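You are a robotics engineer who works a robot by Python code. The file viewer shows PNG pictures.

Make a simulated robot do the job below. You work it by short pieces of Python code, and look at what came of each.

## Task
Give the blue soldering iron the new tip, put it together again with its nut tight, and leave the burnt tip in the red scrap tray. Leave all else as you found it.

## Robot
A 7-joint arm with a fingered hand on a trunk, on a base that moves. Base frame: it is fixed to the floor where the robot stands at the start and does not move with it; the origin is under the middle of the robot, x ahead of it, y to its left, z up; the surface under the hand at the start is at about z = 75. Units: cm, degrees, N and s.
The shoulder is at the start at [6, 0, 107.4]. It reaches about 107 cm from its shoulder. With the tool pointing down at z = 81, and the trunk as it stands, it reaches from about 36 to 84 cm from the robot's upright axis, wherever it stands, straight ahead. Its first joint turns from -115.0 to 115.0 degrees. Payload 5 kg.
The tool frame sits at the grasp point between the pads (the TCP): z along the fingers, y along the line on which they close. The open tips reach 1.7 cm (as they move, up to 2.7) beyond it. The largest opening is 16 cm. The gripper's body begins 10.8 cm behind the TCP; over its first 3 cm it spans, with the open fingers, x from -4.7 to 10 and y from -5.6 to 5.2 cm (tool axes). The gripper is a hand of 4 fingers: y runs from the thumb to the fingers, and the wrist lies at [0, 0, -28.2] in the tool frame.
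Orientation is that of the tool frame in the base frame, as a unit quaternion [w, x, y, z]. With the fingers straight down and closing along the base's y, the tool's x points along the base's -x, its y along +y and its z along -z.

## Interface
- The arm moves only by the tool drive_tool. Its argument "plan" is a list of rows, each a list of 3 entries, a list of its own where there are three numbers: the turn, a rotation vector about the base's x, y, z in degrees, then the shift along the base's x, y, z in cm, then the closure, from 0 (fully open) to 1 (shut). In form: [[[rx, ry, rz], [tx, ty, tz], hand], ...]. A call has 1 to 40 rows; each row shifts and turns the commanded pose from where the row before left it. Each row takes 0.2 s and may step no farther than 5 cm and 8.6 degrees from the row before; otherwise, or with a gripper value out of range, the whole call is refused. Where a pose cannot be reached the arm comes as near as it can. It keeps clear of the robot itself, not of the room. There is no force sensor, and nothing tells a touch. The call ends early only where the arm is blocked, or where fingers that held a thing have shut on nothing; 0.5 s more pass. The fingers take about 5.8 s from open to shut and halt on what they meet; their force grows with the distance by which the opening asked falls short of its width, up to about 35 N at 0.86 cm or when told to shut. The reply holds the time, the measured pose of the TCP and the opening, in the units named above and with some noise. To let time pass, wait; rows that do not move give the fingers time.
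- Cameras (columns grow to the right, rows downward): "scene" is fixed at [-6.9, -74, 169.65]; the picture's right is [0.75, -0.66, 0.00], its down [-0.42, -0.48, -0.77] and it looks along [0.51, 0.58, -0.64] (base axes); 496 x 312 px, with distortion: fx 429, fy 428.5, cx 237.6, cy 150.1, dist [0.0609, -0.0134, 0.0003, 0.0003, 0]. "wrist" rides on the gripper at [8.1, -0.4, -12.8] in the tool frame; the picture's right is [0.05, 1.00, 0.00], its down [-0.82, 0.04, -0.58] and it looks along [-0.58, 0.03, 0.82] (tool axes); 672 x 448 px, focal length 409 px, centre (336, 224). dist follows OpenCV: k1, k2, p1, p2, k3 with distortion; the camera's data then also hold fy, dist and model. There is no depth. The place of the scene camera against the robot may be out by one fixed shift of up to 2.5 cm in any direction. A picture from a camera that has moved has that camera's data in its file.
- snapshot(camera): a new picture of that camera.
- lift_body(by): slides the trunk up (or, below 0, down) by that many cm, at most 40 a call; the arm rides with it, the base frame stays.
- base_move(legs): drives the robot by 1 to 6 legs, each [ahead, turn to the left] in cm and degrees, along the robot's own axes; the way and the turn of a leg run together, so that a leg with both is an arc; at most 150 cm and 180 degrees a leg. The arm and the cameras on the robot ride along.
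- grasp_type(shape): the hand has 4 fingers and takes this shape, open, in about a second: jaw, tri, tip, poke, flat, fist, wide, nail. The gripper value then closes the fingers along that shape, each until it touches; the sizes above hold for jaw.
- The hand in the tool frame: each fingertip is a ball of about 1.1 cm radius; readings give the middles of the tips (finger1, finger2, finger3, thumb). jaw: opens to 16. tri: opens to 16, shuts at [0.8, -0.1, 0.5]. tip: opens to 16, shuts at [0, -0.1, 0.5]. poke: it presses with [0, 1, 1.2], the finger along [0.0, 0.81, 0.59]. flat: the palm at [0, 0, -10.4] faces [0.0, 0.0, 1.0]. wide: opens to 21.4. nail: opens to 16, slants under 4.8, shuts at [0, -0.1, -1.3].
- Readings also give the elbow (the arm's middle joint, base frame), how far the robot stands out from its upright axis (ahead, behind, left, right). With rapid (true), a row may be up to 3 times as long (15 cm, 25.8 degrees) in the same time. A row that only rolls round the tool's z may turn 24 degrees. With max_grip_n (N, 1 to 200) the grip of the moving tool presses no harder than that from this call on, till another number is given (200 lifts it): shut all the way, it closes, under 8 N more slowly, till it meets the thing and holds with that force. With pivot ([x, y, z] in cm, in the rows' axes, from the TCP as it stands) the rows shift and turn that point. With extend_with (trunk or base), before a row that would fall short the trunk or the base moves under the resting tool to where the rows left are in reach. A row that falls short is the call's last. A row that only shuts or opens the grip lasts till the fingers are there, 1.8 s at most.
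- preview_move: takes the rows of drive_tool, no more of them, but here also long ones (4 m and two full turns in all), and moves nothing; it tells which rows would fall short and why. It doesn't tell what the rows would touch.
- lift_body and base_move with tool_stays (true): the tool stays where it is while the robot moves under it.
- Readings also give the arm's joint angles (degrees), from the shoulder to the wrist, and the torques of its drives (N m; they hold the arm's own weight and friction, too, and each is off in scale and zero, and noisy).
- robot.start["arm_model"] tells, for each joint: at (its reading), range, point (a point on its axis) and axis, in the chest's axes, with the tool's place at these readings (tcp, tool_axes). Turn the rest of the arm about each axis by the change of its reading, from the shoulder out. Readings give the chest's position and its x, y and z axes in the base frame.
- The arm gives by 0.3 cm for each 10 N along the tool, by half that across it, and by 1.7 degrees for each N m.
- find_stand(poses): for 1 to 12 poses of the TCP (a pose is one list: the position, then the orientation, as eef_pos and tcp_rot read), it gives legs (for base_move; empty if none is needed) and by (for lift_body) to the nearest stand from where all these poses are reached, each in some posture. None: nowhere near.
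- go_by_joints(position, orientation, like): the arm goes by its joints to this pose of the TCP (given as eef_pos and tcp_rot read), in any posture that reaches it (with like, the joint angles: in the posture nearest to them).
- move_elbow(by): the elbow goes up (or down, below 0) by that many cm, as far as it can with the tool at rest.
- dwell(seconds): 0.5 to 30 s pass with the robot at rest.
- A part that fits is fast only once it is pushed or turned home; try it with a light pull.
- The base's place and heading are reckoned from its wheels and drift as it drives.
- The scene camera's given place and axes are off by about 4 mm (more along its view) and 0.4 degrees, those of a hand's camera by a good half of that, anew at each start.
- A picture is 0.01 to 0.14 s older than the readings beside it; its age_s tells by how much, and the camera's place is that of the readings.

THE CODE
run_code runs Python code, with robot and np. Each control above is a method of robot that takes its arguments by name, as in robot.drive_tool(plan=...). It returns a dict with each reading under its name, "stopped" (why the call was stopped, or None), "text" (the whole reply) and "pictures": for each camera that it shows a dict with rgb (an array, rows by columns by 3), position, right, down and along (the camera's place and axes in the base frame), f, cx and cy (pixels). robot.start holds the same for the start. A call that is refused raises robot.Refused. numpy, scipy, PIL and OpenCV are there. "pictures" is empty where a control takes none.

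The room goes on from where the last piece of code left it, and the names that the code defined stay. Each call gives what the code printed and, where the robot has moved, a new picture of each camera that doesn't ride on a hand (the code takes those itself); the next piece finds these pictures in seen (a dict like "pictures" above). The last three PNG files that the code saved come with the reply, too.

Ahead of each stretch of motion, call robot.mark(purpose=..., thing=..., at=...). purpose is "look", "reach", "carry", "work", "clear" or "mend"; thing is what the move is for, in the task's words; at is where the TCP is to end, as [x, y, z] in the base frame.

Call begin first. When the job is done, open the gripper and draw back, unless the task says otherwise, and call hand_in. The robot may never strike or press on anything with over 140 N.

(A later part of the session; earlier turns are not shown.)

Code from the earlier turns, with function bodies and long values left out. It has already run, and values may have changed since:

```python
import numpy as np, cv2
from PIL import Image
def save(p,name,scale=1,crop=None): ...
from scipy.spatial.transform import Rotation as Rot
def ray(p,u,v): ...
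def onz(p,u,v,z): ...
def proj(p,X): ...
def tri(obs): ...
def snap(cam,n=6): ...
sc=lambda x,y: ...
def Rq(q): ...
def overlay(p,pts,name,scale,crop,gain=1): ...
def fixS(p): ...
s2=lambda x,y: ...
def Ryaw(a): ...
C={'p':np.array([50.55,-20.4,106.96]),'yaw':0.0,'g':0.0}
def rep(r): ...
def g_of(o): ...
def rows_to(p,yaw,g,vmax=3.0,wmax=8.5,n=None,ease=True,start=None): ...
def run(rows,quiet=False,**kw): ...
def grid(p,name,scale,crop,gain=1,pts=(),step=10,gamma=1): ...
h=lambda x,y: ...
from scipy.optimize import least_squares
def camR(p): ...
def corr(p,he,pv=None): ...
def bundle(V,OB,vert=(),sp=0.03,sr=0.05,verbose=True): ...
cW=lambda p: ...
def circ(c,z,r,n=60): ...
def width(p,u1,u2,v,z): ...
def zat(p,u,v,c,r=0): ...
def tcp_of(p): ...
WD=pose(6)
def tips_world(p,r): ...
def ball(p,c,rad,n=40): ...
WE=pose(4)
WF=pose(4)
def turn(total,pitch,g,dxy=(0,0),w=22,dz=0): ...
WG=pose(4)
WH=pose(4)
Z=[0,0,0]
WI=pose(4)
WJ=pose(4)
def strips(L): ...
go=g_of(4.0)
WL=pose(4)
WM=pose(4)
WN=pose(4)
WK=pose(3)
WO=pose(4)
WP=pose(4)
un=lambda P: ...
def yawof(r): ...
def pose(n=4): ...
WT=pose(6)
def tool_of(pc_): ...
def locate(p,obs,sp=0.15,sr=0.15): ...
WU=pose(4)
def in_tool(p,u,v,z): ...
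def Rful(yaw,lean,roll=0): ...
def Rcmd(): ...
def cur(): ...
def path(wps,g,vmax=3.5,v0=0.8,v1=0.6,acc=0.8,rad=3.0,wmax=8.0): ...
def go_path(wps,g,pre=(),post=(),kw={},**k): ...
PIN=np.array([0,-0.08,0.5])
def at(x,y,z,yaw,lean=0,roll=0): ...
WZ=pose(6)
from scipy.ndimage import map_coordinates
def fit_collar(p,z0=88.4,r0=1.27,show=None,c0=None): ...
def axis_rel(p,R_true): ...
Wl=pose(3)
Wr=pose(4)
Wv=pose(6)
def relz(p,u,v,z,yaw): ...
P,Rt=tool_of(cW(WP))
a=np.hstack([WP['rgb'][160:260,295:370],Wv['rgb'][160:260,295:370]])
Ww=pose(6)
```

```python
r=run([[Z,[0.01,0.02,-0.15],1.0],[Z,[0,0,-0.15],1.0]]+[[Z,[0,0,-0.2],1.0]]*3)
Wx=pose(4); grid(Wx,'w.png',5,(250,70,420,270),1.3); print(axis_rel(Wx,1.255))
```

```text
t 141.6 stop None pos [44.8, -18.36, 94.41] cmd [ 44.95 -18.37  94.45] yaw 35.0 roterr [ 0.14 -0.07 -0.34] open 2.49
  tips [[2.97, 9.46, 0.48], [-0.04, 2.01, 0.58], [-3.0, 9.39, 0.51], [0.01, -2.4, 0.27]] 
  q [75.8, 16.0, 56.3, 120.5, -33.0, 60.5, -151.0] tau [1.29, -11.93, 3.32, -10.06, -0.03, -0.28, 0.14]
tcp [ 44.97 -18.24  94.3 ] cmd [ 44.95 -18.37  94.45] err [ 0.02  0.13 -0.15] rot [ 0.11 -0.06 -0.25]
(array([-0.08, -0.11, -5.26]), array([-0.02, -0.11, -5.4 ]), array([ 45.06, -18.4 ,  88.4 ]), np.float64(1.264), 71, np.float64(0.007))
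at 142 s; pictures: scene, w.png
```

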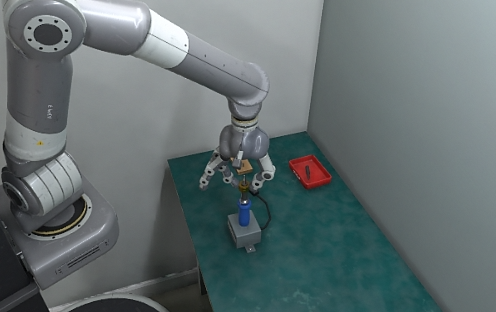

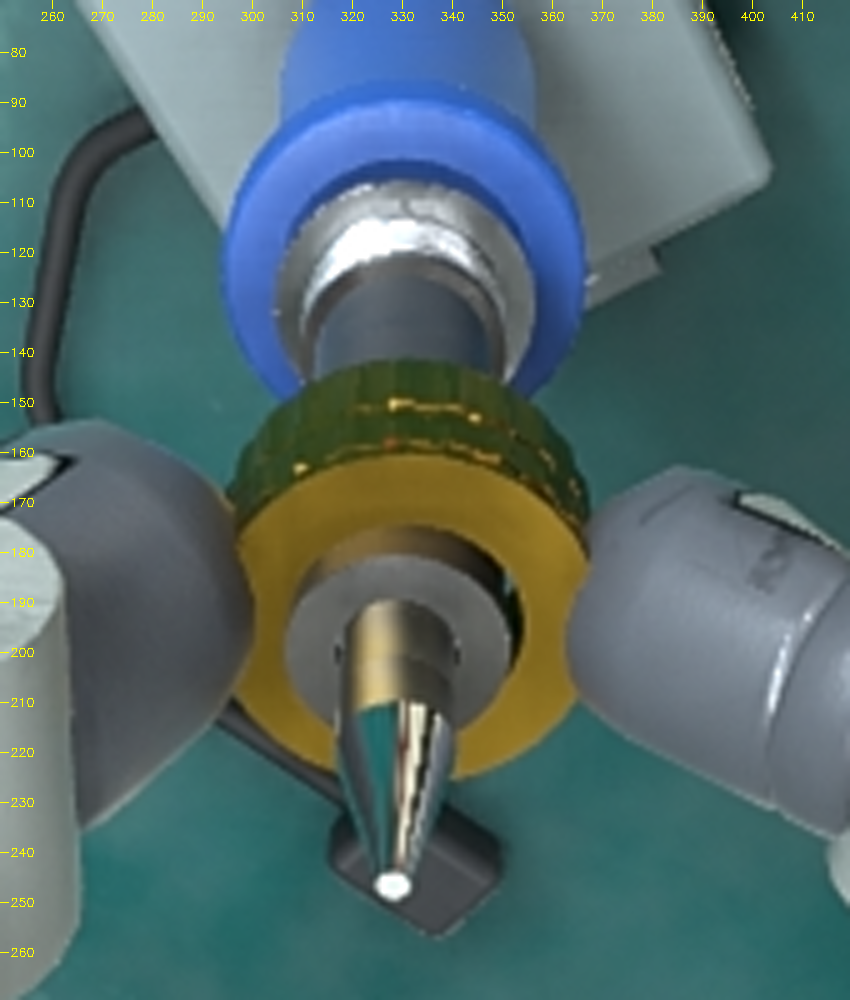

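```python
r=go_path([(44.92,-18.48,93.7,38),(44.9,-18.5,90.6,50)],1.0,vmax=0.7,v0=0.4,v1=0.15,acc=0.1,rad=0.4)
Wy=pose(4); grid(Wy,'w2.png',4,(230,110,440,400),1.3); print(axis_rel(Wy,1.255))
strips([('D',WD,337.5),('N',WN,334),('O',WO,333),('y',Wy,332)])
```

```text
t 143.7 stop None pos [44.79, -18.46, 90.71] cmd [ 44.9 -18.5  90.6] yaw 50.0 roterr [ 0.15 -0.06 -0.1 ] open 2.49
  tips [[2.97, 9.46, 0.48], [-0.04, 2.01, 0.58], [-3.0, 9.39, 0.51], [0.01, -2.4, 0.27]] 
  q [74.3, 21.4, 55.6, 122.5, -38.7, 55.5, -158.6] tau [1.56, -12.11, 3.98, -8.66, -0.03, -0.29, 0.12]
tcp [ 44.98 -18.25  90.62] cmd [ 44.9 -18.5  90.6] err [0.08 0.25 0.02] rot [ 0.13 -0.05 -0.2 ]
(array([-0.85, -0.04,  0.47]), array([ 0.35, -0.  , -1.72]), array([ 45.27, -18.04,  88.4 ]), np.float64(1.4693), 67, np.float64(0.023))
D [129.6, 132.5, 135.6, 143.4, 146.6, 166.5, 180.7, 270.4, 279.3, 317.6, 379.5, 383.8]
N [124.5, 127.2, 130.6, 138.4, 145.3, 153.4, 155.5, 161.5, 164.7, 179.3, 257.3, 266.6, 302.5, 358.9, 363.4, 383.6]
O [123.6, 125.8, 129.8, 137.4, 143.7, 147.2, 156.8, 164.9, 167.5, 181.5, 250.4, 259.5, 294.3, 347.7, 352.4, 358.5, 378.9, 386.1]
y [122.5, 134.5, 140.6, 157.5, 159.7, 161.4, 175.5, 250.6, 261.5, 304.3, 316.4, 322.5, 329.5, 336.5, 343.0, 350.3, 355.0, 389.5]
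at 144 s; pictures: scene, w2.png, w.png
```

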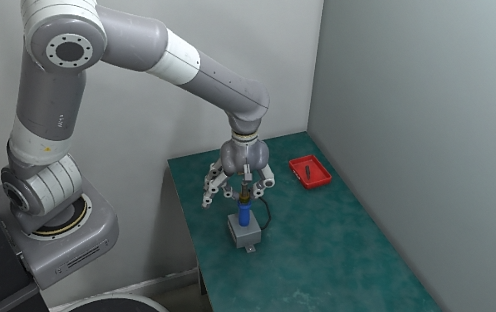

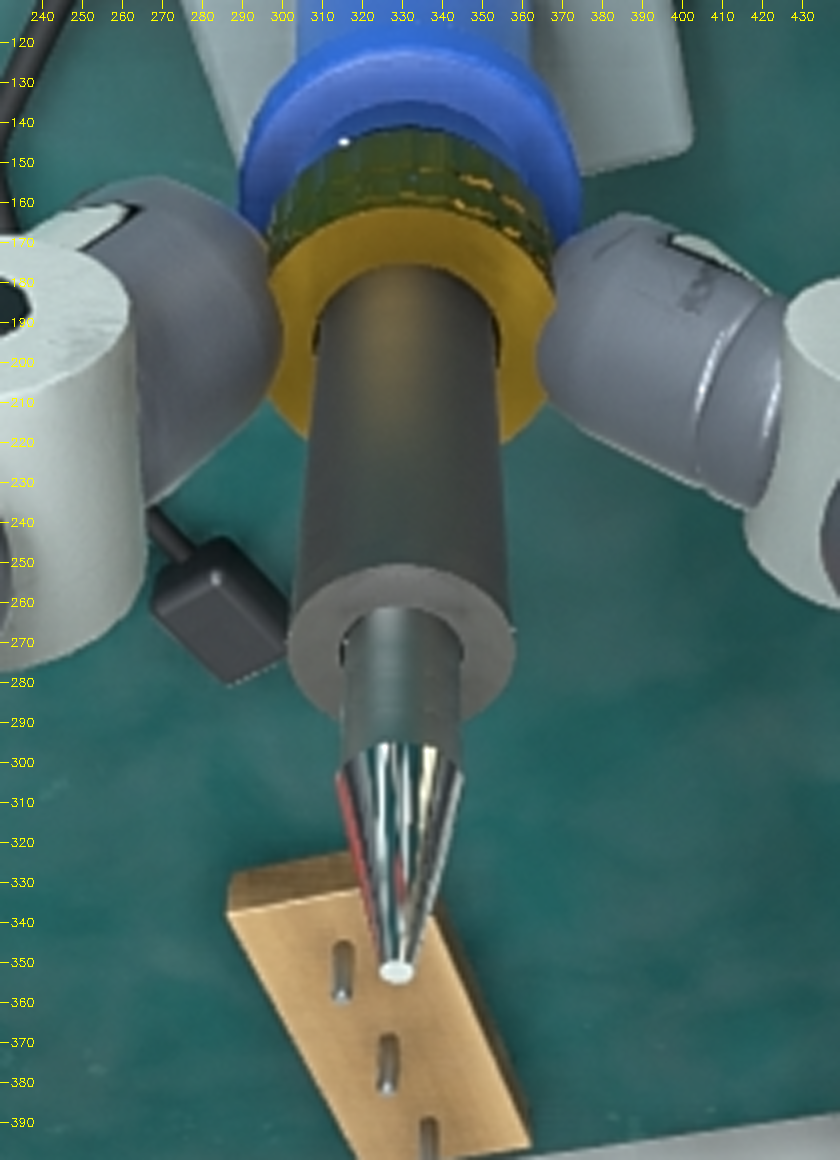

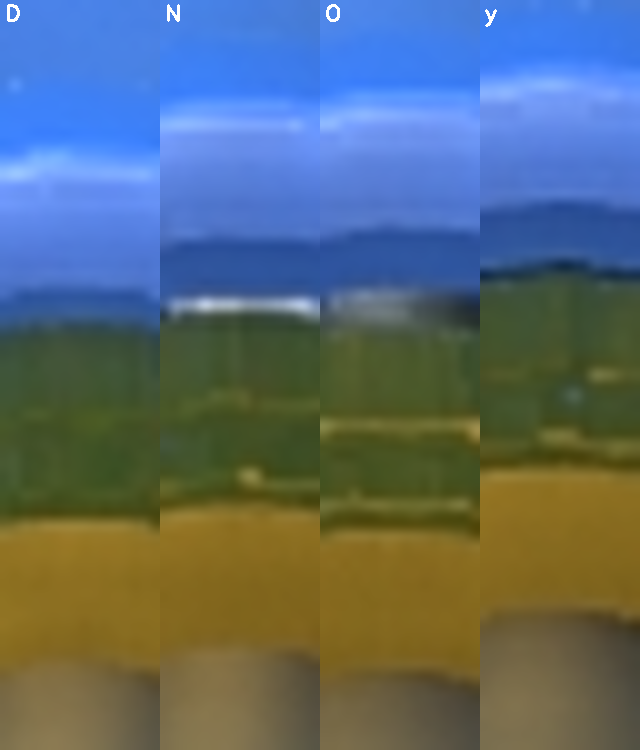

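```python
robot.mark(purpose='work',thing='nut of the blue soldering iron',at=[44.85,-18.58,90.4])
rows=[[[0,0,-6],[0,-0.02,-0.06],1.0],[[0,0,-12],[0,-0.02,-0.04],1.0],[[0,0,-17],Z,1.0]]+turn(-305,0.08,1.0,dxy=(-0.07,-0.06))
print(robot.preview_move(plan=rows)['text'])
r=run(rows,max_grip_n=17)
Wz=pose(4); grid(Wz,'w2.png',4,(230,110,440,400),1.3)
strips([('D',WD,337.5),('y',Wy,332),('z',Wz,333)])
```

```text
every row is in reach
fingertips at the last pose, as now bent (base frame): [[34.7, -18.0, 90.0], [42.8, -17.8, 89.8], [36.9, -12.4, 89.9], [46.9, -19.3, 90.1]]
t 147.6 stop None pos [44.74, -18.47, 90.47] cmd [ 44.83 -18.6   90.43] yaw -290.0 roterr [-0.09 -0.07 -0.52] open 2.48
  tips [[2.97, 9.46, 0.48], [-0.04, 2.01, 0.58], [-3.0, 9.39, 0.51], [0.06, -2.45, 0.29]] 
  q [23.3, 13.1, -2.3, 122.7, -12.8, 51.4, 160.8] tau [1.54, -14.75, -1.5, -7.03, -0.36, 0.47, 0.22]
tcp [ 44.84 -18.41  90.51] cmd [ 44.83 -18.6   90.43] err [0.01 0.19 0.08] rot [-0.13 -0.04 -0.43]
D [129.6, 132.5, 135.6, 143.4, 146.6, 166.5, 180.7, 270.4, 279.3, 317.6, 379.5, 383.8]
y [122.5, 134.5, 140.6, 157.5, 159.7, 161.4, 175.5, 250.6, 261.5, 304.3, 316.4, 322.5, 329.5, 336.5, 343.0, 350.3, 355.0, 389.5]
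z [122.8, 125.4, 128.5, 136.5, 142.6, 151.9, 161.6, 175.9, 253.6, 264.7, 298.5, 300.5, 303.3, 307.5, 314.6, 319.5, 321.5, 326.6, 336.4, 345.5, 357.4]
at 148 s; pictures: scene, w2.png, w.png
```

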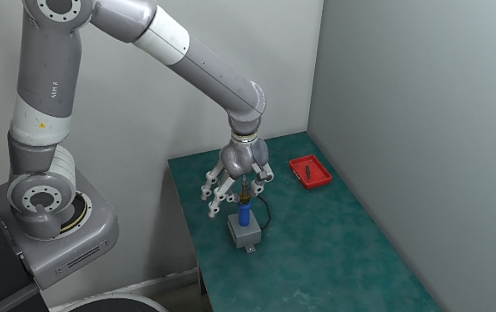

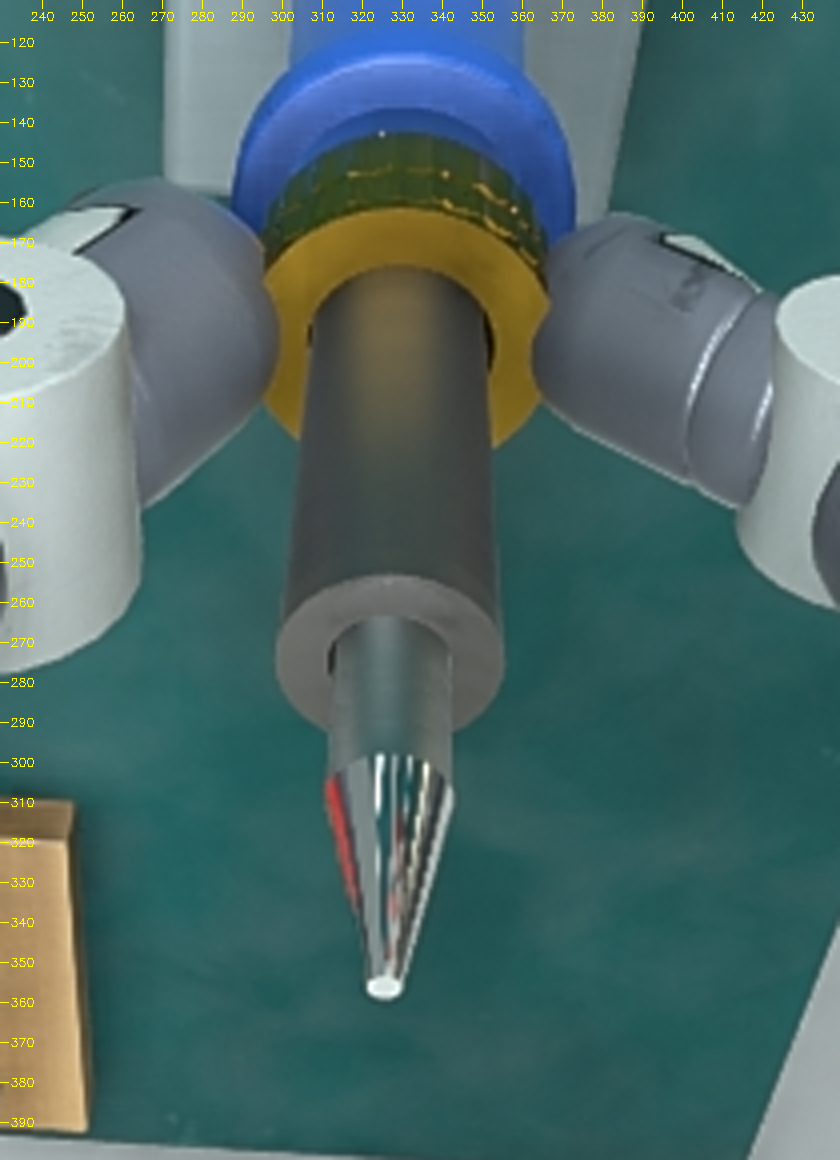

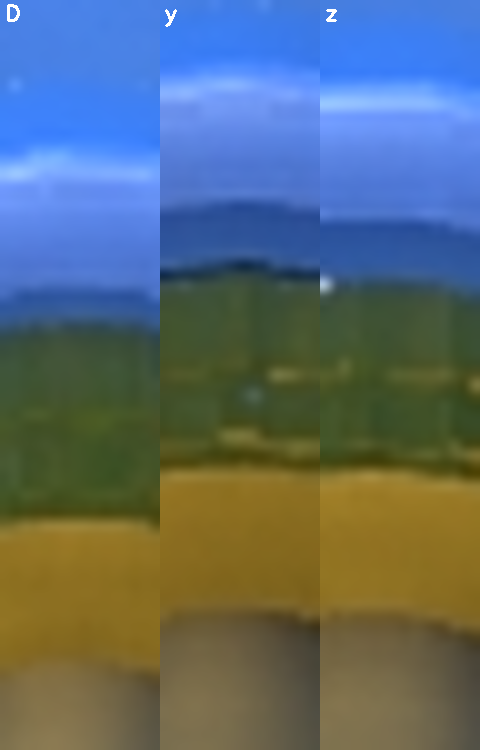

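```python
def gap(p):
    img=p['rgb']; Y=img[...,0]-img[...,2]
    # nut top near edge
    def arc(F,uc,v0,k,sign,w=16,hw=3):
        for it in range(2):
            us=np.arange(int(uc)-w,int(uc)+w+1); vs=[]
            for u in us:
                vc=int(round(v0+k*(u-uc)**2)); seg=F[vc-hw:vc+hw+1,u]; g=np.clip(sign*np.diff(seg),0,None); j=g.argmax()
                m=np.zeros_like(g); m[max(j-1,0):j+2]=g[max(j-1,0):j+2]
                vs.append(vc-hw+.5+(m*np.arange(len(g))).sum()/(m.sum()+1e-9))
            s=least_squares(lambda x:x[0]+k*(us-x[1])**2-np.array(vs),[v0,uc],loss='soft_l1',f_scale=.3); v0,uc=s.x
        return v0,uc
    col=Y[150:185,328:338].mean(1); v1=150.5+np.argmax(np.convolve(np.diff(col),[.5,1,.5],'same'))
    vt,uc=arc(Y,333,v1,0.0125,1,hw=2)
    Bl=img[...,2]+img[...,0]; lo=int(vt-32); col=Bl[lo:int(vt-20.5),int(uc)-4:int(uc)+5].mean(1); v2=lo+.5+np.argmin(np.diff(col))
    vh,_=arc(Bl,uc,v2,0.0135,-1,hw=2,w=12)
    return round(vt-vh,2),round(vt,1),round(uc,1)
for nm,p in [('D',WD),('E',WE),('F',WF),('G',WG),('H',WH),('I',WI),('J',WJ),('L',WL),('M',WM),('N',WN),('K',WK),('O',WO),('y',Wy),('z',Wz)]: print(nm,*gap(p))
def stroke(dz,dxy=(0,0),to=-295,grip=22):
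    global WK
    run([[Z,[dxy[0],dxy[1],0.0],go],[Z,Z,go],[Z,Z,go]]+turn(45-C['yaw'],0,go,dz=dz))
    WK=pose(3); print('gap open',*gap(WK))
    r=run([[Z,Z,1.0]]+turn(to-45,0.08,1.0),max_grip_n=grip)
    p=pose(4); print('gap',*gap(p)); return p
W2=stroke(-0.1,(-0.01,-0.02)); grid(W2,'w2.png',4,(230,110,440,400),1.3)
```

```text
D 23.19 166.4 336.5
E 22.99 166.2 333.5
F 23.87 169.2 333.2
G 25.48 149.0 334.2
H 23.96 166.8 333.0
I 23.35 162.2 331.6
J 25.03 165.7 332.4
L 26.05 166.0 333.9
M 26.0 165.1 334.3
N 26.86 165.0 333.7
K 27.19 167.6 333.3
O 30.26 167.5 331.1
y 26.6 161.3 330.2
z 25.19 161.6 328.7
t 152.9 stop None pos [44.56, -18.47, 90.31] cmd [ 44.82 -18.62  90.33] yaw 45.0 roterr [0.   0.   0.03] open 4.01
  tips [[3.08, 12.5, -1.46], [0.03, 3.04, 0.63], [-2.96, 12.35, -1.5], [0.03, -3.33, 0.44]] 
  q [74.0, 21.2, 55.0, 122.8, -38.4, 55.0, -154.0] tau [0.89, -12.59, 3.82, -9.23, -0.1, -0.19, 0.22]
tcp [ 44.72 -18.37  90.36] cmd [ 44.82 -18.62  90.33] err [-0.1   0.25  0.03] rot [-0.1  -0.05  0.23]
gap open 30.18 149.4 330.3
t 157.9 stop None pos [44.74, -18.69, 90.27] cmd [ 44.82 -18.62  90.26] yaw -295.0 roterr [-0.29 -0.18 -0.42] open 2.11
  tips [[2.98, 9.47, 0.56], [0.02, 2.04, 0.56], [-2.99, 9.73, 0.43], [0.0, -2.33, 0.46]] 
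  q [23.7, 13.4, -2.0, 122.8, -12.8, 50.7, 166.0] tau [0.87, -16.96, 0.01, -10.04, -0.06, 0.47, 0.17]
tcp [ 44.89 -18.62  90.27] cmd [ 44.82 -18.62  90.26] err [ 0.07 -0.    0.01] rot [-0.24 -0.15 -0.48]
gap 25.33 167.6 331.3
at 158 s; pictures: scene, w2.png
```

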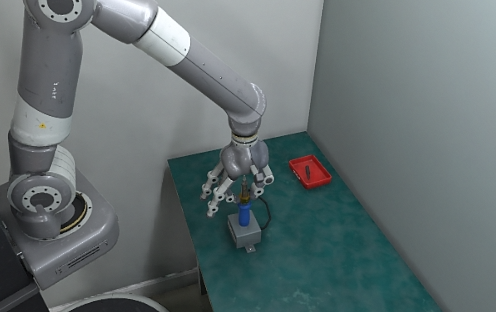

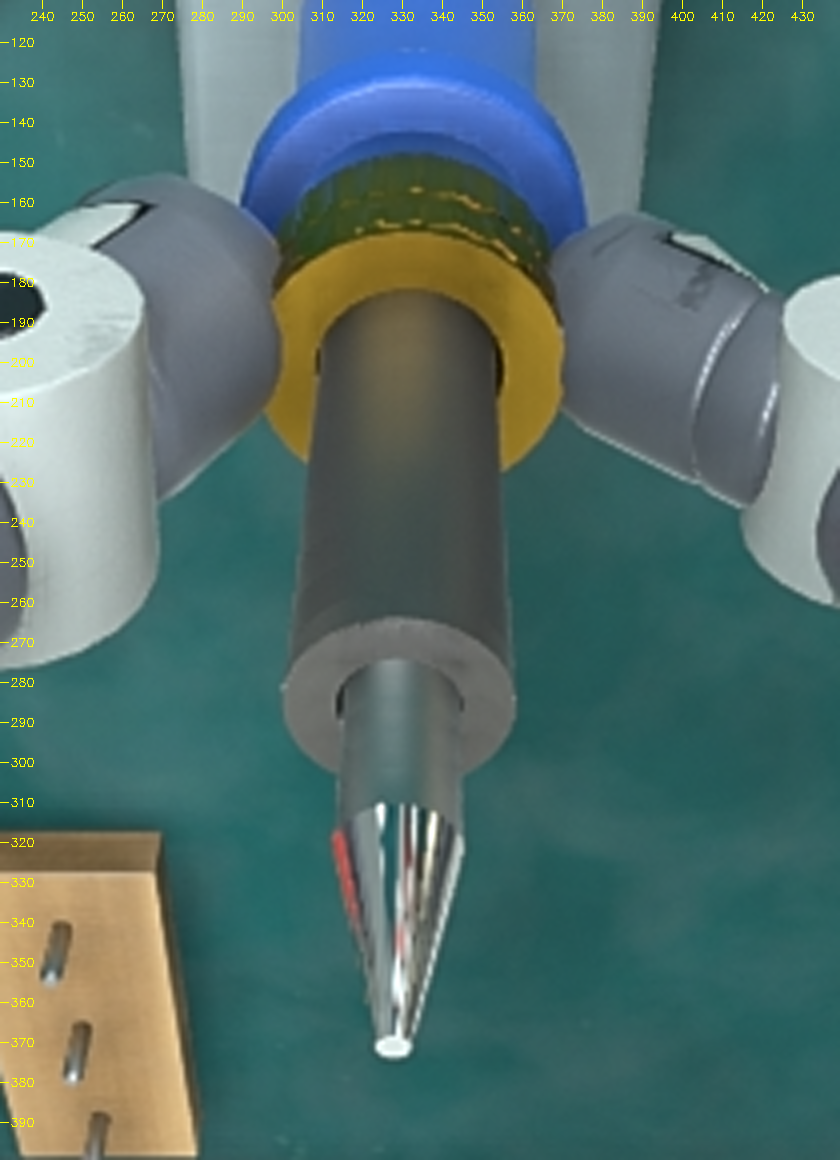

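```python
import inspect
_gap=gap
def gap(p):
    q=dict(p); a=p['rgb'].copy(); a[149:157]=a[156:157]; q['rgb']=a
    g,vt,uc=_gap(q); return round(g-0.13*(vt-166),2),vt,uc
print([ (n,float(gap(p)[0])) for n,p in [('D',WD),('G',WG),('J',WJ),('L',WL),('N',WN),('y',Wy),('z',Wz),('K',WK),('2',W2)]])
W3=stroke(0.0,(0.02,0.0)); grid(W3,'w2.png',4,(230,110,440,400),1.3)
```

```text
[('D', 23.14), ('G', 31.05), ('J', 25.07), ('L', 26.05), ('N', 26.99), ('y', 27.21), ('z', 25.76), ('K', 23.37), ('2', 25.12)]
t 163.2 stop None pos [44.7, -18.49, 90.29] cmd [ 44.84 -18.62  90.26] yaw 45.0 roterr [0.17 0.19 0.03] open 3.98
  tips [[2.95, 12.49, -1.45], [-0.01, 3.04, 0.64], [-2.96, 12.49, -1.49], [-0.03, -3.34, 0.38]] 
  q [73.4, 21.2, 54.2, 122.7, -37.9, 55.0, -154.3] tau [0.9, -13.42, 3.6, -9.16, 0.02, -0.23, 0.2]
tcp [ 44.77 -18.46  90.3 ] cmd [ 44.84 -18.62  90.26] err [-0.07  0.16  0.04] rot [0.15 0.09 0.02]
gap open 25.36 168.0 329.9
t 168.0 stop None pos [44.78, -18.56, 90.33] cmd [ 44.84 -18.62  90.18] yaw -295.0 roterr [-0.07 -0.32 -0.42] open 2.19
  tips [[2.97, 9.51, 0.4], [-0.08, 2.12, 0.64], [-3.02, 9.6, 0.38], [0.01, -2.25, 0.41]] 
  q [22.3, 13.5, -3.5, 122.8, -12.2, 50.5, 165.6] tau [0.59, -17.73, 0.0, -9.33, 0.13, 0.52, 0.22]
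tcp [ 44.96 -18.48  90.28] cmd [ 44.84 -18.62  90.18] err [0.12 0.14 0.1 ] rot [ 0.07 -0.22 -0.35]
gap 24.39 165.6 333.1
at 168 s; pictures: scene, w2.png
```

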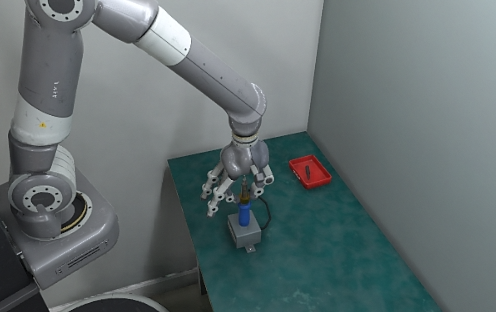

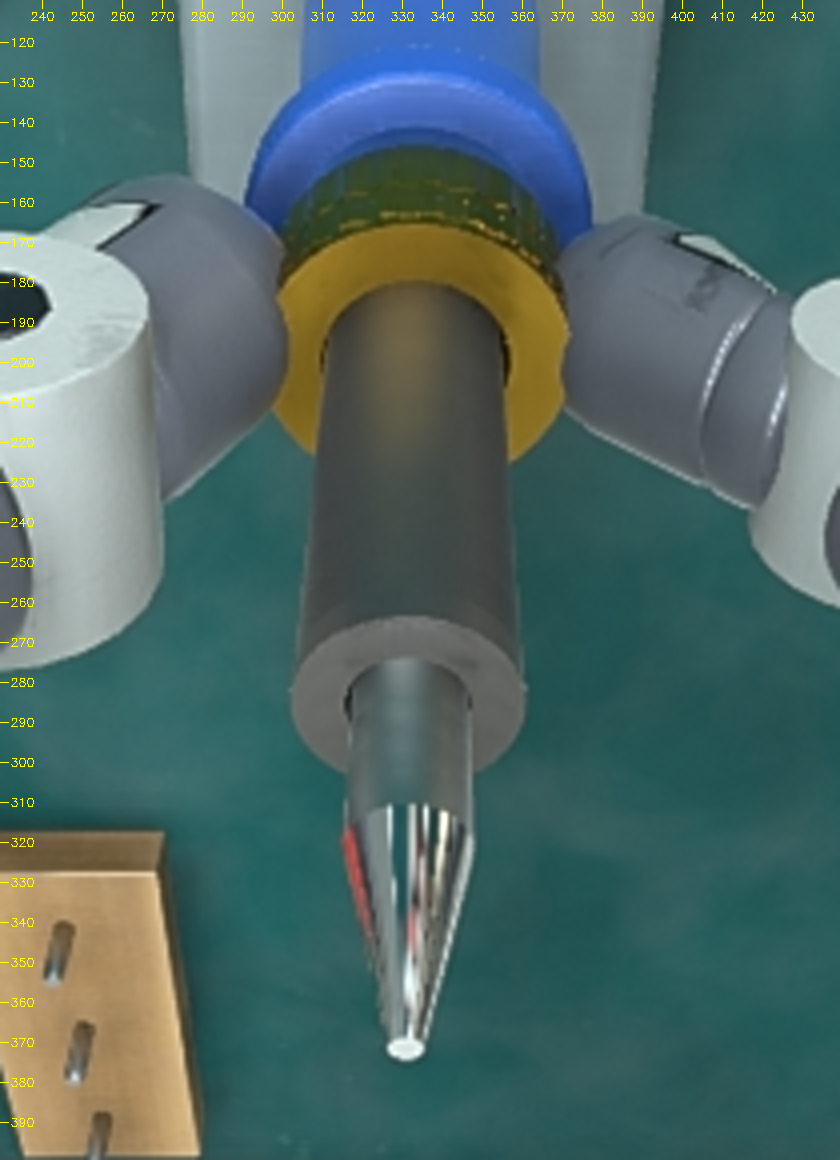

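```python
W4=stroke(0.0,(0.02,0.0)); grid(W4,'w2.png',4,(230,110,440,400),1.3)
```

```text
t 173.3 stop None pos [44.65, -18.62, 90.25] cmd [ 44.86 -18.62  90.18] yaw 45.0 roterr [-0.21 -0.09  0.18] open 4.06
  tips [[3.0, 12.51, -1.5], [-0.07, 2.98, 0.69], [-3.04, 12.51, -1.49], [0.04, -3.33, 0.45]] 
  q [73.8, 21.3, 54.8, 122.9, -38.7, 54.7, -153.6] tau [0.68, -12.64, 3.96, -9.86, -0.14, -0.14, 0.23]
tcp [ 44.86 -18.48  90.23] cmd [ 44.86 -18.62  90.18] err [-0.    0.14  0.05] rot [-0.15  0.04  0.19]
gap open 24.05 166.7 330.4
t 178.1 stop None pos [44.78, -18.48, 90.34] cmd [ 44.86 -18.62  90.11] yaw -295.0 roterr [-0.06  0.1  -0.42] open 2.29
  tips [[3.02, 9.5, 0.48], [0.07, 2.03, 0.63], [-3.05, 9.48, 0.5], [0.02, -2.41, 0.41]] 
  q [21.3, 13.5, -4.6, 122.8, -12.0, 51.0, 165.2] tau [1.71, -16.93, -1.83, -9.15, -0.41, 0.49, 0.2]
tcp [ 44.78 -18.39  90.17] cmd [ 44.86 -18.62  90.11] err [-0.08  0.23  0.07] rot [-0.07  0.14 -0.31]
gap 23.04 162.4 330.2
at 178 s; pictures: scene, w2.png
```

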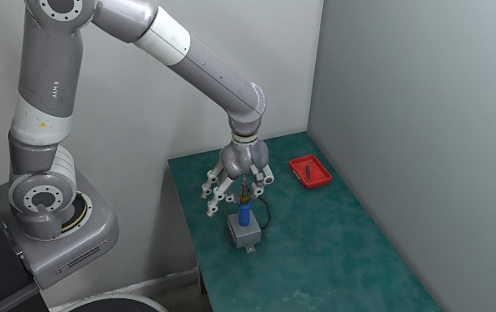

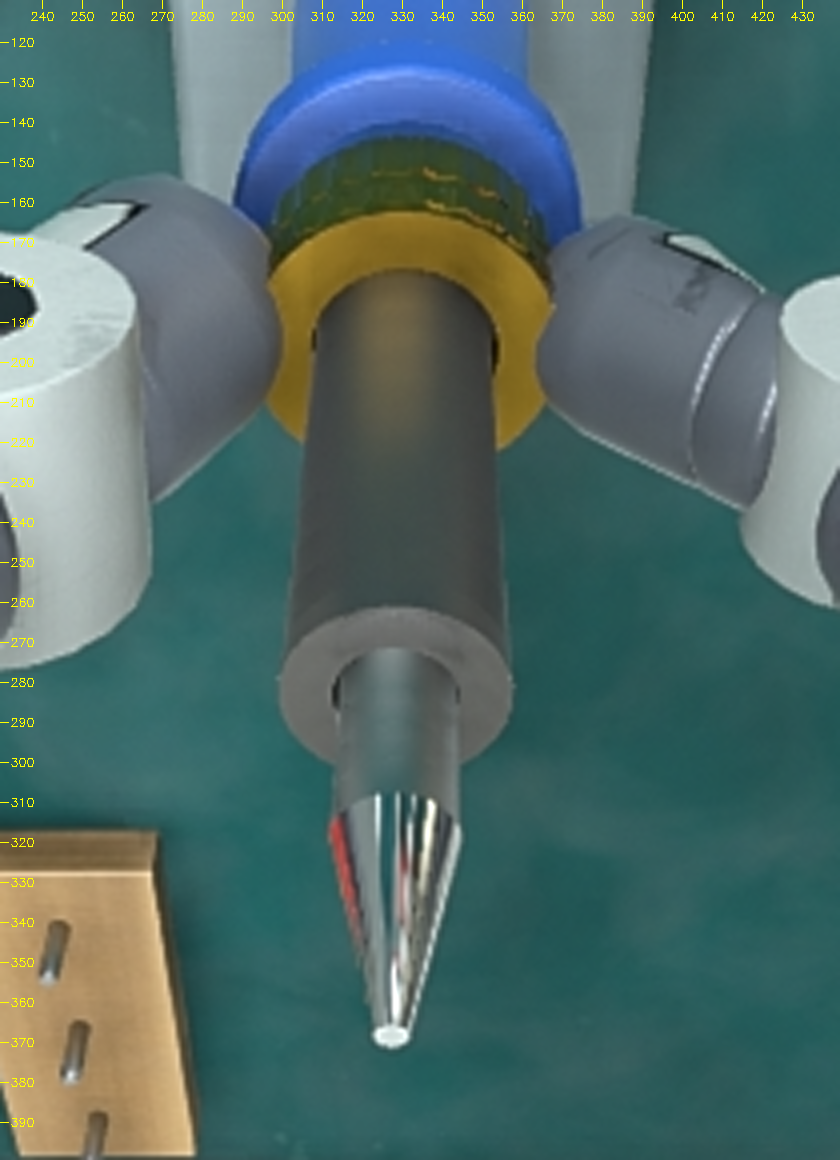

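```python
run([[Z,Z,go],[Z,Z,go],[Z,Z,go]][:1]+turn(195,0,go,dz=-0.12,dxy=(-0.01,0.0)))
WK=pose(3); print('gap open',*gap(WK)); grid(WK,'w.png',4,(230,110,440,400),1.3)
```

```text
t 181.5 stop None pos [44.78, -18.45, 90.3] cmd [ 44.85 -18.62  89.99] yaw -100.0 roterr [-0.03 -0.32  0.18] open 4.01
  tips [[3.07, 12.53, -1.52], [0.0, 2.89, 0.59], [-2.97, 12.39, -1.45], [0.06, -3.28, 0.42]] 
  q [49.6, 14.8, 26.6, 123.0, -22.8, 51.1, -20.6] tau [0.96, -14.57, 1.35, -10.01, -0.15, -0.35, 0.29]
tcp [ 44.83 -18.38  90.22] cmd [ 44.85 -18.62  89.99] err [-0.02  0.24  0.23] rot [-0.01 -0.31  0.15]
gap open 32.89 158.3 337.3
at 181 s; pictures: scene, w.png
```

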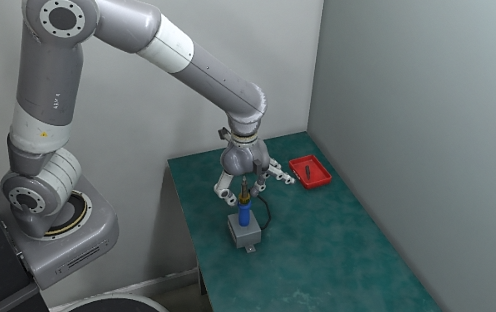

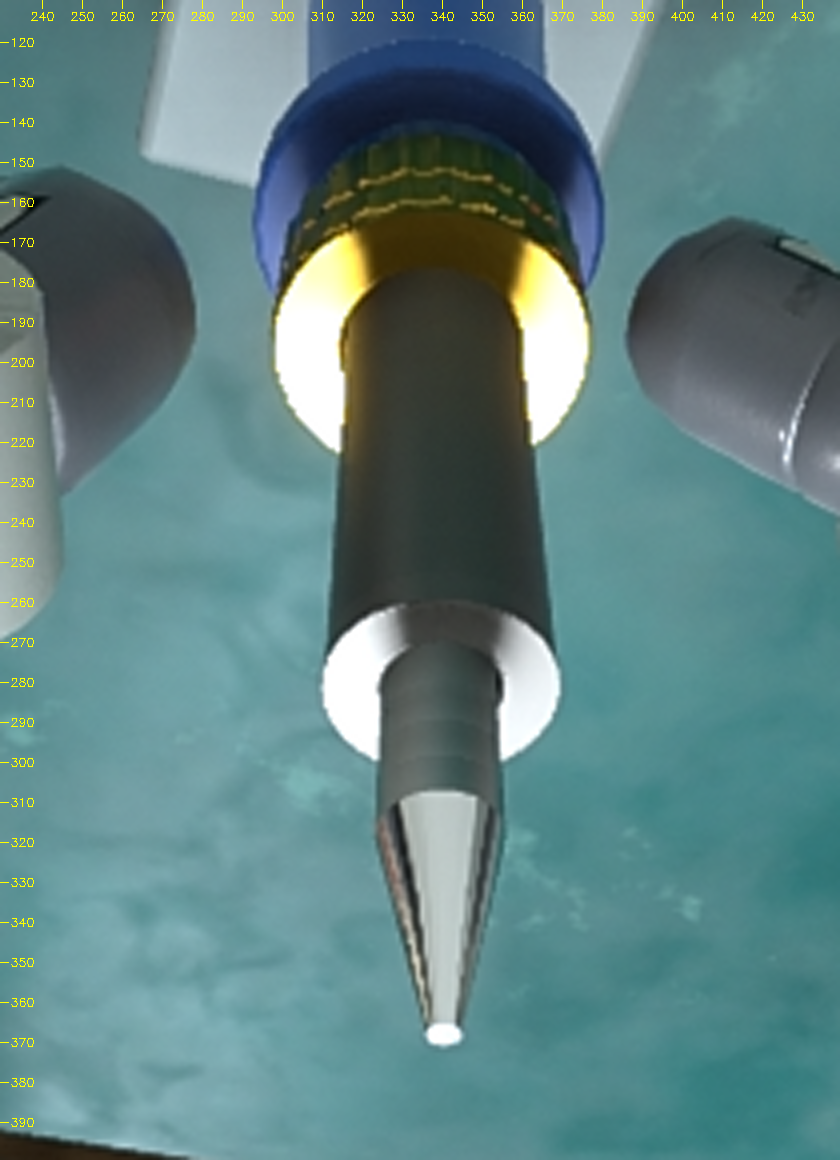

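```python
r=run([[Z,[0.1,-0.02,-0.28],g_of(3.4)],[Z,Z,1.0],[Z,Z,1.0]],max_grip_n=30)
TP=[pose(3)]
for i in range(4):
    r=run([[[0,0,-15],Z,1.0]]*2); TP.append(pose(3))
    if abs(r['joint torques'][6]-0.2)>0.2: break
a=np.vstack([p['rgb'][130:215,270:400] for p in TP[-4:]]); Image.fromarray(np.clip(a*1.5,0,255).astype(np.uint8)).resize((a.shape[1]*4,a.shape[0]*4),Image.BICUBIC).save('w.png')
```

```text
t 183.4 stop None pos [44.84, -18.49, 89.84] cmd [ 44.95 -18.64  89.71] yaw -100.0 roterr [-0.03 -0.32 -0.23] open 2.5
  tips [[3.0, 10.79, -0.23], [0.02, 2.12, 0.55], [-2.93, 10.83, -0.16], [-0.05, -2.2, 0.3]] 
  q [49.4, 15.3, 26.3, 123.0, -22.9, 50.5, -19.8] tau [1.36, -16.6, 1.47, -10.69, -0.03, -0.58, 0.2]
tcp [ 44.95 -18.41  89.76] cmd [ 44.95 -18.64  89.71] err [-0.    0.23  0.06] rot [ 0.   -0.3  -0.25]
t 184.4 stop None pos [44.84, -18.47, 89.84] cmd [ 44.95 -18.64  89.71] yaw -130.0 roterr [-0.05  0.1  -0.1 ] open 2.51
  tips [[3.04, 9.56, 0.41], [0.02, 2.12, 0.55], [-3.05, 9.6, 0.41], [-0.05, -2.2, 0.3]] 
  q [44.1, 14.9, 20.6, 122.8, -20.9, 50.7, 8.2] tau [1.76, -16.97, 1.02, -11.24, -0.29, -0.6, 0.19]
tcp [ 45.   -18.38  89.78] cmd [ 44.95 -18.64  89.71] err [0.05 0.26 0.07] rot [-0.08 -0.03 -0.05]
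t 185.8 stop None pos [44.84, -18.45, 89.86] cmd [ 44.95 -18.64  89.71] yaw -160.0 roterr [-0.36  0.05  0.04] open 2.51
  tips [[2.98, 9.51, 0.36], [0.02, 2.12, 0.55], [-3.05, 9.6, 0.41], [-0.05, -2.2, 0.3]] 
  q [41.5, 14.5, 17.8, 122.9, -20.0, 50.4, 37.4] tau [2.66, -17.71, -0.32, -11.2, -0.54, -0.47, 0.24]
tcp [ 44.94 -18.47  89.8 ] cmd [ 44.95 -18.64  89.71] err [-0.01  0.17  0.09] rot [-0.32 -0.    0.23]
t 186.6 stop None pos [44.81, -18.42, 89.78] cmd [ 44.95 -18.64  89.71] yaw -190.0 roterr [-0.01 -0.11  0.02] open 2.51
  tips [[2.98, 9.51, 0.36], [0.02, 2.12, 0.55], [-3.05, 9.6, 0.41], [-0.06, -2.26, 0.27]] 
  q [36.8, 14.3, 12.4, 122.8, -17.6, 50.4, 65.1] tau [2.53, -18.07, -0.97, -10.87, -0.46, -0.44, 0.37]
tcp [ 44.87 -18.46  89.66] cmd [ 44.95 -18.64  89.71] err [-0.08  0.18 -0.04] rot [0.05 0.01 0.07]
t 187.3 stop None pos [44.79, -18.51, 89.95] cmd [ 44.95 -18.64  89.71] yaw -220.0 roterr [0.   0.   0.38] open 2.45
  tips [[2.98, 9.51, 0.36], [0.02, 2.12, 0.55], [-3.05, 9.6, 0.41], [-0.06, -2.26, 0.27]] 
  q [31.7, 14.1, 7.0, 122.7, -15.8, 50.6, 93.3] tau [2.12, -17.91, -0.64, -11.76, -0.24, -0.84, 0.41]
tcp [ 45.09 -18.33  89.95] cmd [ 44.95 -18.64  89.71] err [0.14 0.31 0.25] rot [0.02 0.18 0.29]
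at 187 s; pictures: scene, w.png
```

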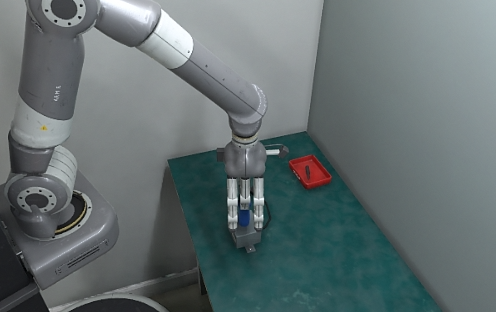

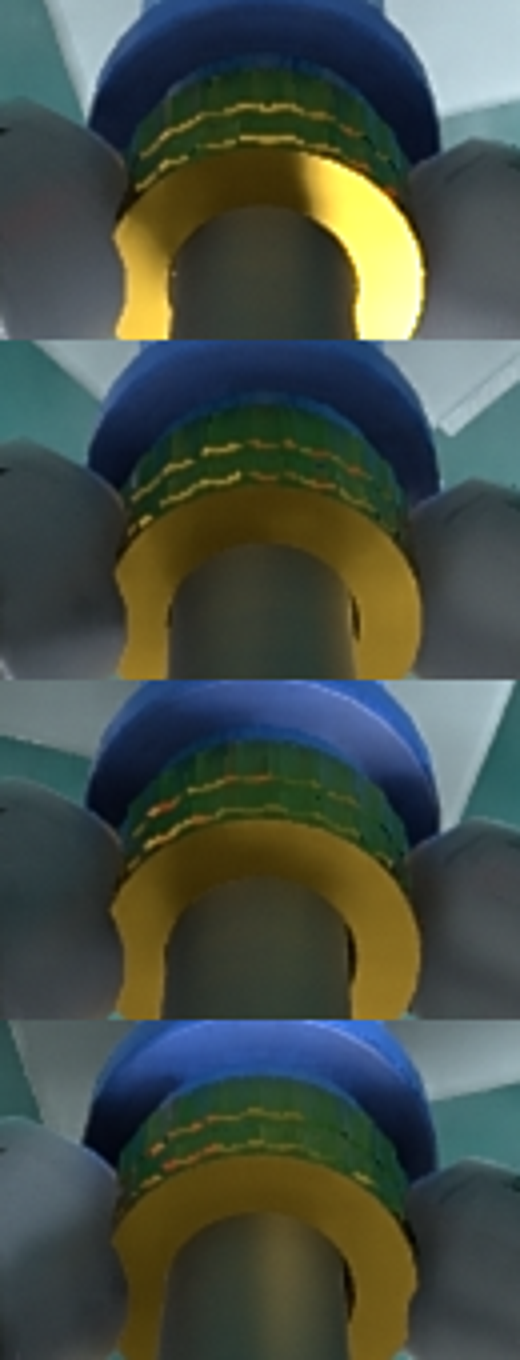

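```python
TP.append(pose(10))
def knurl(p):
    img=p['rgb']; Y=img[...,0]-img[...,2]
    # nut top near edge from columns near the middle
    us=np.arange(312,354); vs=[]
    for u in us:
        v0=int(round(160+0.0125*(u-333)**2)); seg=img[v0:v0+16,u,0]; cs=np.array([seg[j:j+4].mean()-np.median(seg[max(j-4,0):j]) for j in range(2,12)]); vs.append(v0+2+cs.argmax()-.5)
    s=least_squares(lambda x:x[0]+0.0132*(us-x[1])**2-np.array(vs),[166,333],loss='soft_l1',f_scale=.4); vt,uc=s.x
    c=cW(p); P,Rt=tool_of(c); e=in_tool(p,uc,vt,-0.4); cen=e-[1.43,0,0]
    ang=np.radians(np.arange(-65,65.1,0.25)); out=[]
    for z in np.linspace(1.7,-0.1,40):
        uv=np.array([proj(c,P+Rt.apply(cen+[1.44*np.cos(a),1.44*np.sin(a),z])) for a in ang[::4]])
        uv=np.stack([np.interp(ang,ang[::4],uv[:,k]) for k in (0,1)],1)
        out.append(np.stack([map_coordinates(img[...,k],[uv[:,1],uv[:,0]],order=3) for k in range(3)],-1))
    return np.array(out)
def knurls(L,name='w.png'):
    a=np.vstack([np.vstack([knurl(p),np.full((2,521,3),255)]) for p in L]); Image.fromarray(np.clip(a*2.6,0,255).astype(np.uint8)).resize((521*2,a.shape[0]*4),Image.BICUBIC).save(name)
knurls(TP)
r=robot.dwell(seconds=0.5); rep(r)
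```

```text
tcp [ 45.09 -18.33  89.95] cmd [ 44.95 -18.64  89.71] err [0.14 0.31 0.25] rot [0.02 0.18 0.29]
t 187.8 stop None pos [44.79, -18.51, 89.94] cmd [ 44.95 -18.64  89.71] yaw -220.0 roterr [-0.07  0.15  0.38] open 2.45
  tips [[2.98, 9.51, 0.36], [0.02, 2.12, 0.55], [-3.05, 9.6, 0.41], [-0.06, -2.26, 0.27]] 
  q [31.8, 14.1, 7.0, 122.7, -15.8, 50.6, 93.1] tau [2.15, -17.86, -0.71, -12.01, -0.27, -0.82, 0.42]
at 188 s; pictures: scene, w.png
```

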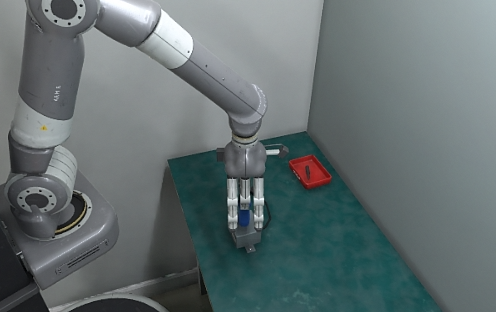

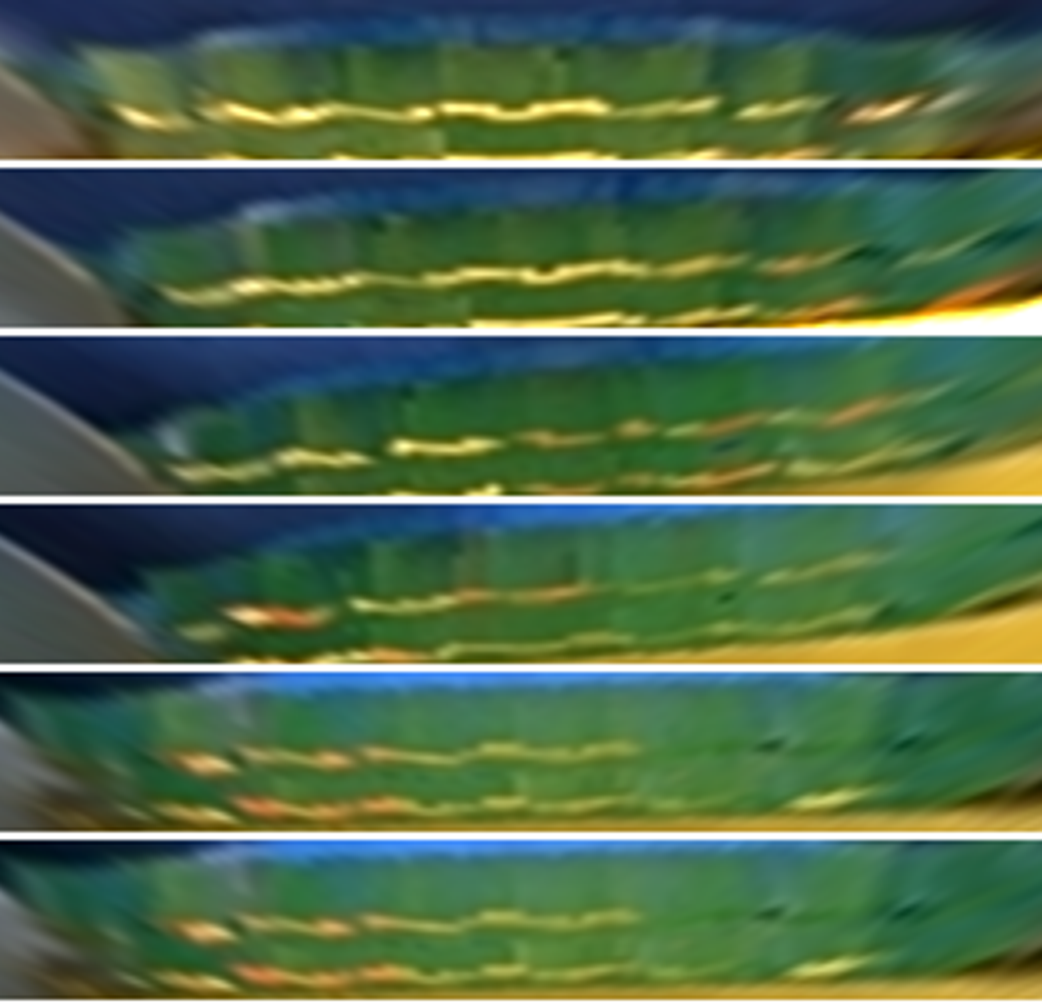

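```python
r=run([[[0,0,-3.75],Z,1.0]]*2); TP.append(pose(10))
def knurl(p,uc=333.5,vt=164.5):
    img=p['rgb']; c=cW(p); P,Rt=tool_of(c); e=in_tool(p,uc,vt,-0.35); cen=e-[1.43,0,0]
    ang=np.radians(np.arange(-65,65.1,0.25)); out=[]
    for z in np.linspace(1.5,-0.6,45):
        uv=np.array([proj(c,P+Rt.apply(np.r_[cen[:2]+1.44*np.array([np.cos(a),np.sin(a)]),z])) for a in ang[::4]])
        uv=np.stack([np.interp(ang,ang[::4],uv[:,k]) for k in (0,1)],1)
        out.append(np.stack([map_coordinates(img[...,k],[uv[:,1],uv[:,0]],order=3) for k in range(3)],-1))
    return np.array(out)
knurls(TP[-2:])
a=np.vstack([p['rgb'][135:215,270:400] for p in TP[-2:]]); Image.fromarray(np.clip(a*1.8,0,255).astype(np.uint8)).resize((a.shape[1]*7,a.shape[0]*7),Image.BICUBIC).save('w2.png')
```

```text
t 188.5 stop None pos [44.81, -18.53, 89.96] cmd [ 44.95 -18.64  89.71] yaw -227.5 roterr [0.09 0.21 0.58] open 2.46
  tips [[2.98, 9.51, 0.36], [0.02, 2.12, 0.55], [-3.05, 9.6, 0.41], [-0.06, -2.26, 0.27]] 
  q [30.6, 14.2, 5.7, 122.5, -15.4, 50.8, 99.8] tau [2.93, -17.38, -2.16, -11.7, -0.5, -0.57, 0.54]
tcp [ 45.05 -18.42  89.78] cmd [ 44.95 -18.64  89.71] err [0.1  0.22 0.07] rot [0.07 0.2  0.71]
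at 188 s; pictures: scene, w.png, w2.png
```

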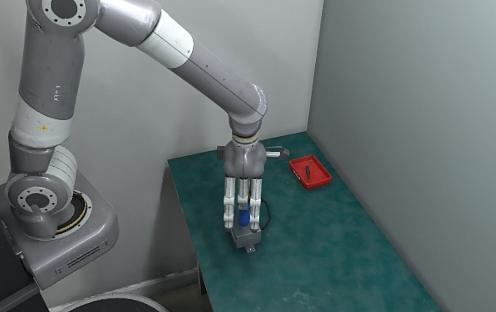

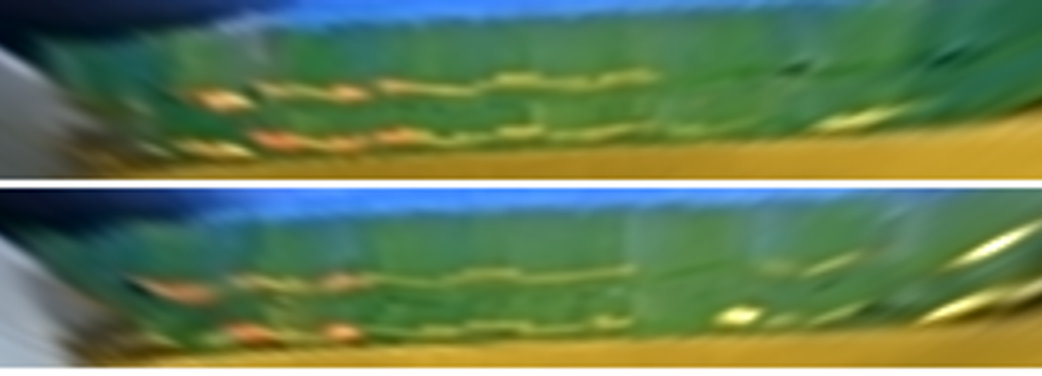

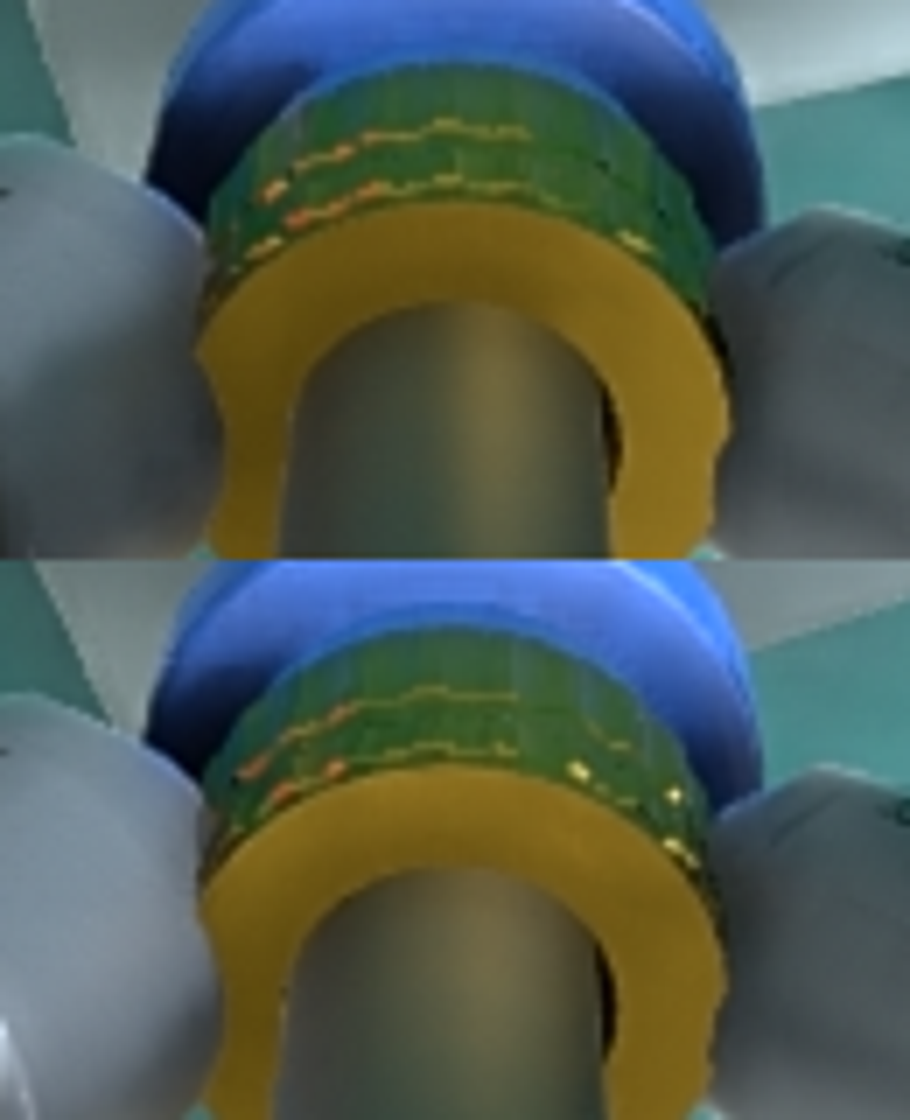

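```python
r=run([[[0,0,-3.75],Z,1.0]]*2); TP.append(pose(10))
knurls(TP[-3:])
a=np.vstack([p['rgb'][135:195,270:400] for p in TP[-3:]]); Image.fromarray(np.clip(a*1.8,0,255).astype(np.uint8)).resize((a.shape[1]*7,a.shape[0]*7),Image.BICUBIC).save('w2.png')
```

```text
t 189.2 stop None pos [44.68, -18.26, 89.83] cmd [ 44.95 -18.64  89.71] yaw -235.0 roterr [-0.1   0.05  0.08] open 2.44
  tips [[2.98, 9.51, 0.36], [0.02, 2.12, 0.55], [-3.05, 9.6, 0.41], [-0.06, -2.26, 0.27]] 
  q [29.2, 13.8, 4.3, 123.0, -14.8, 50.3, 107.8] tau [3.91, -17.5, -3.31, -13.09, -1.12, -1.98, 0.3]
tcp [ 44.82 -18.19  89.89] cmd [ 44.95 -18.64  89.71] err [-0.13  0.45  0.19] rot [-0.12  0.07  0.11]
at 189 s; pictures: scene, w.png, w2.png
```

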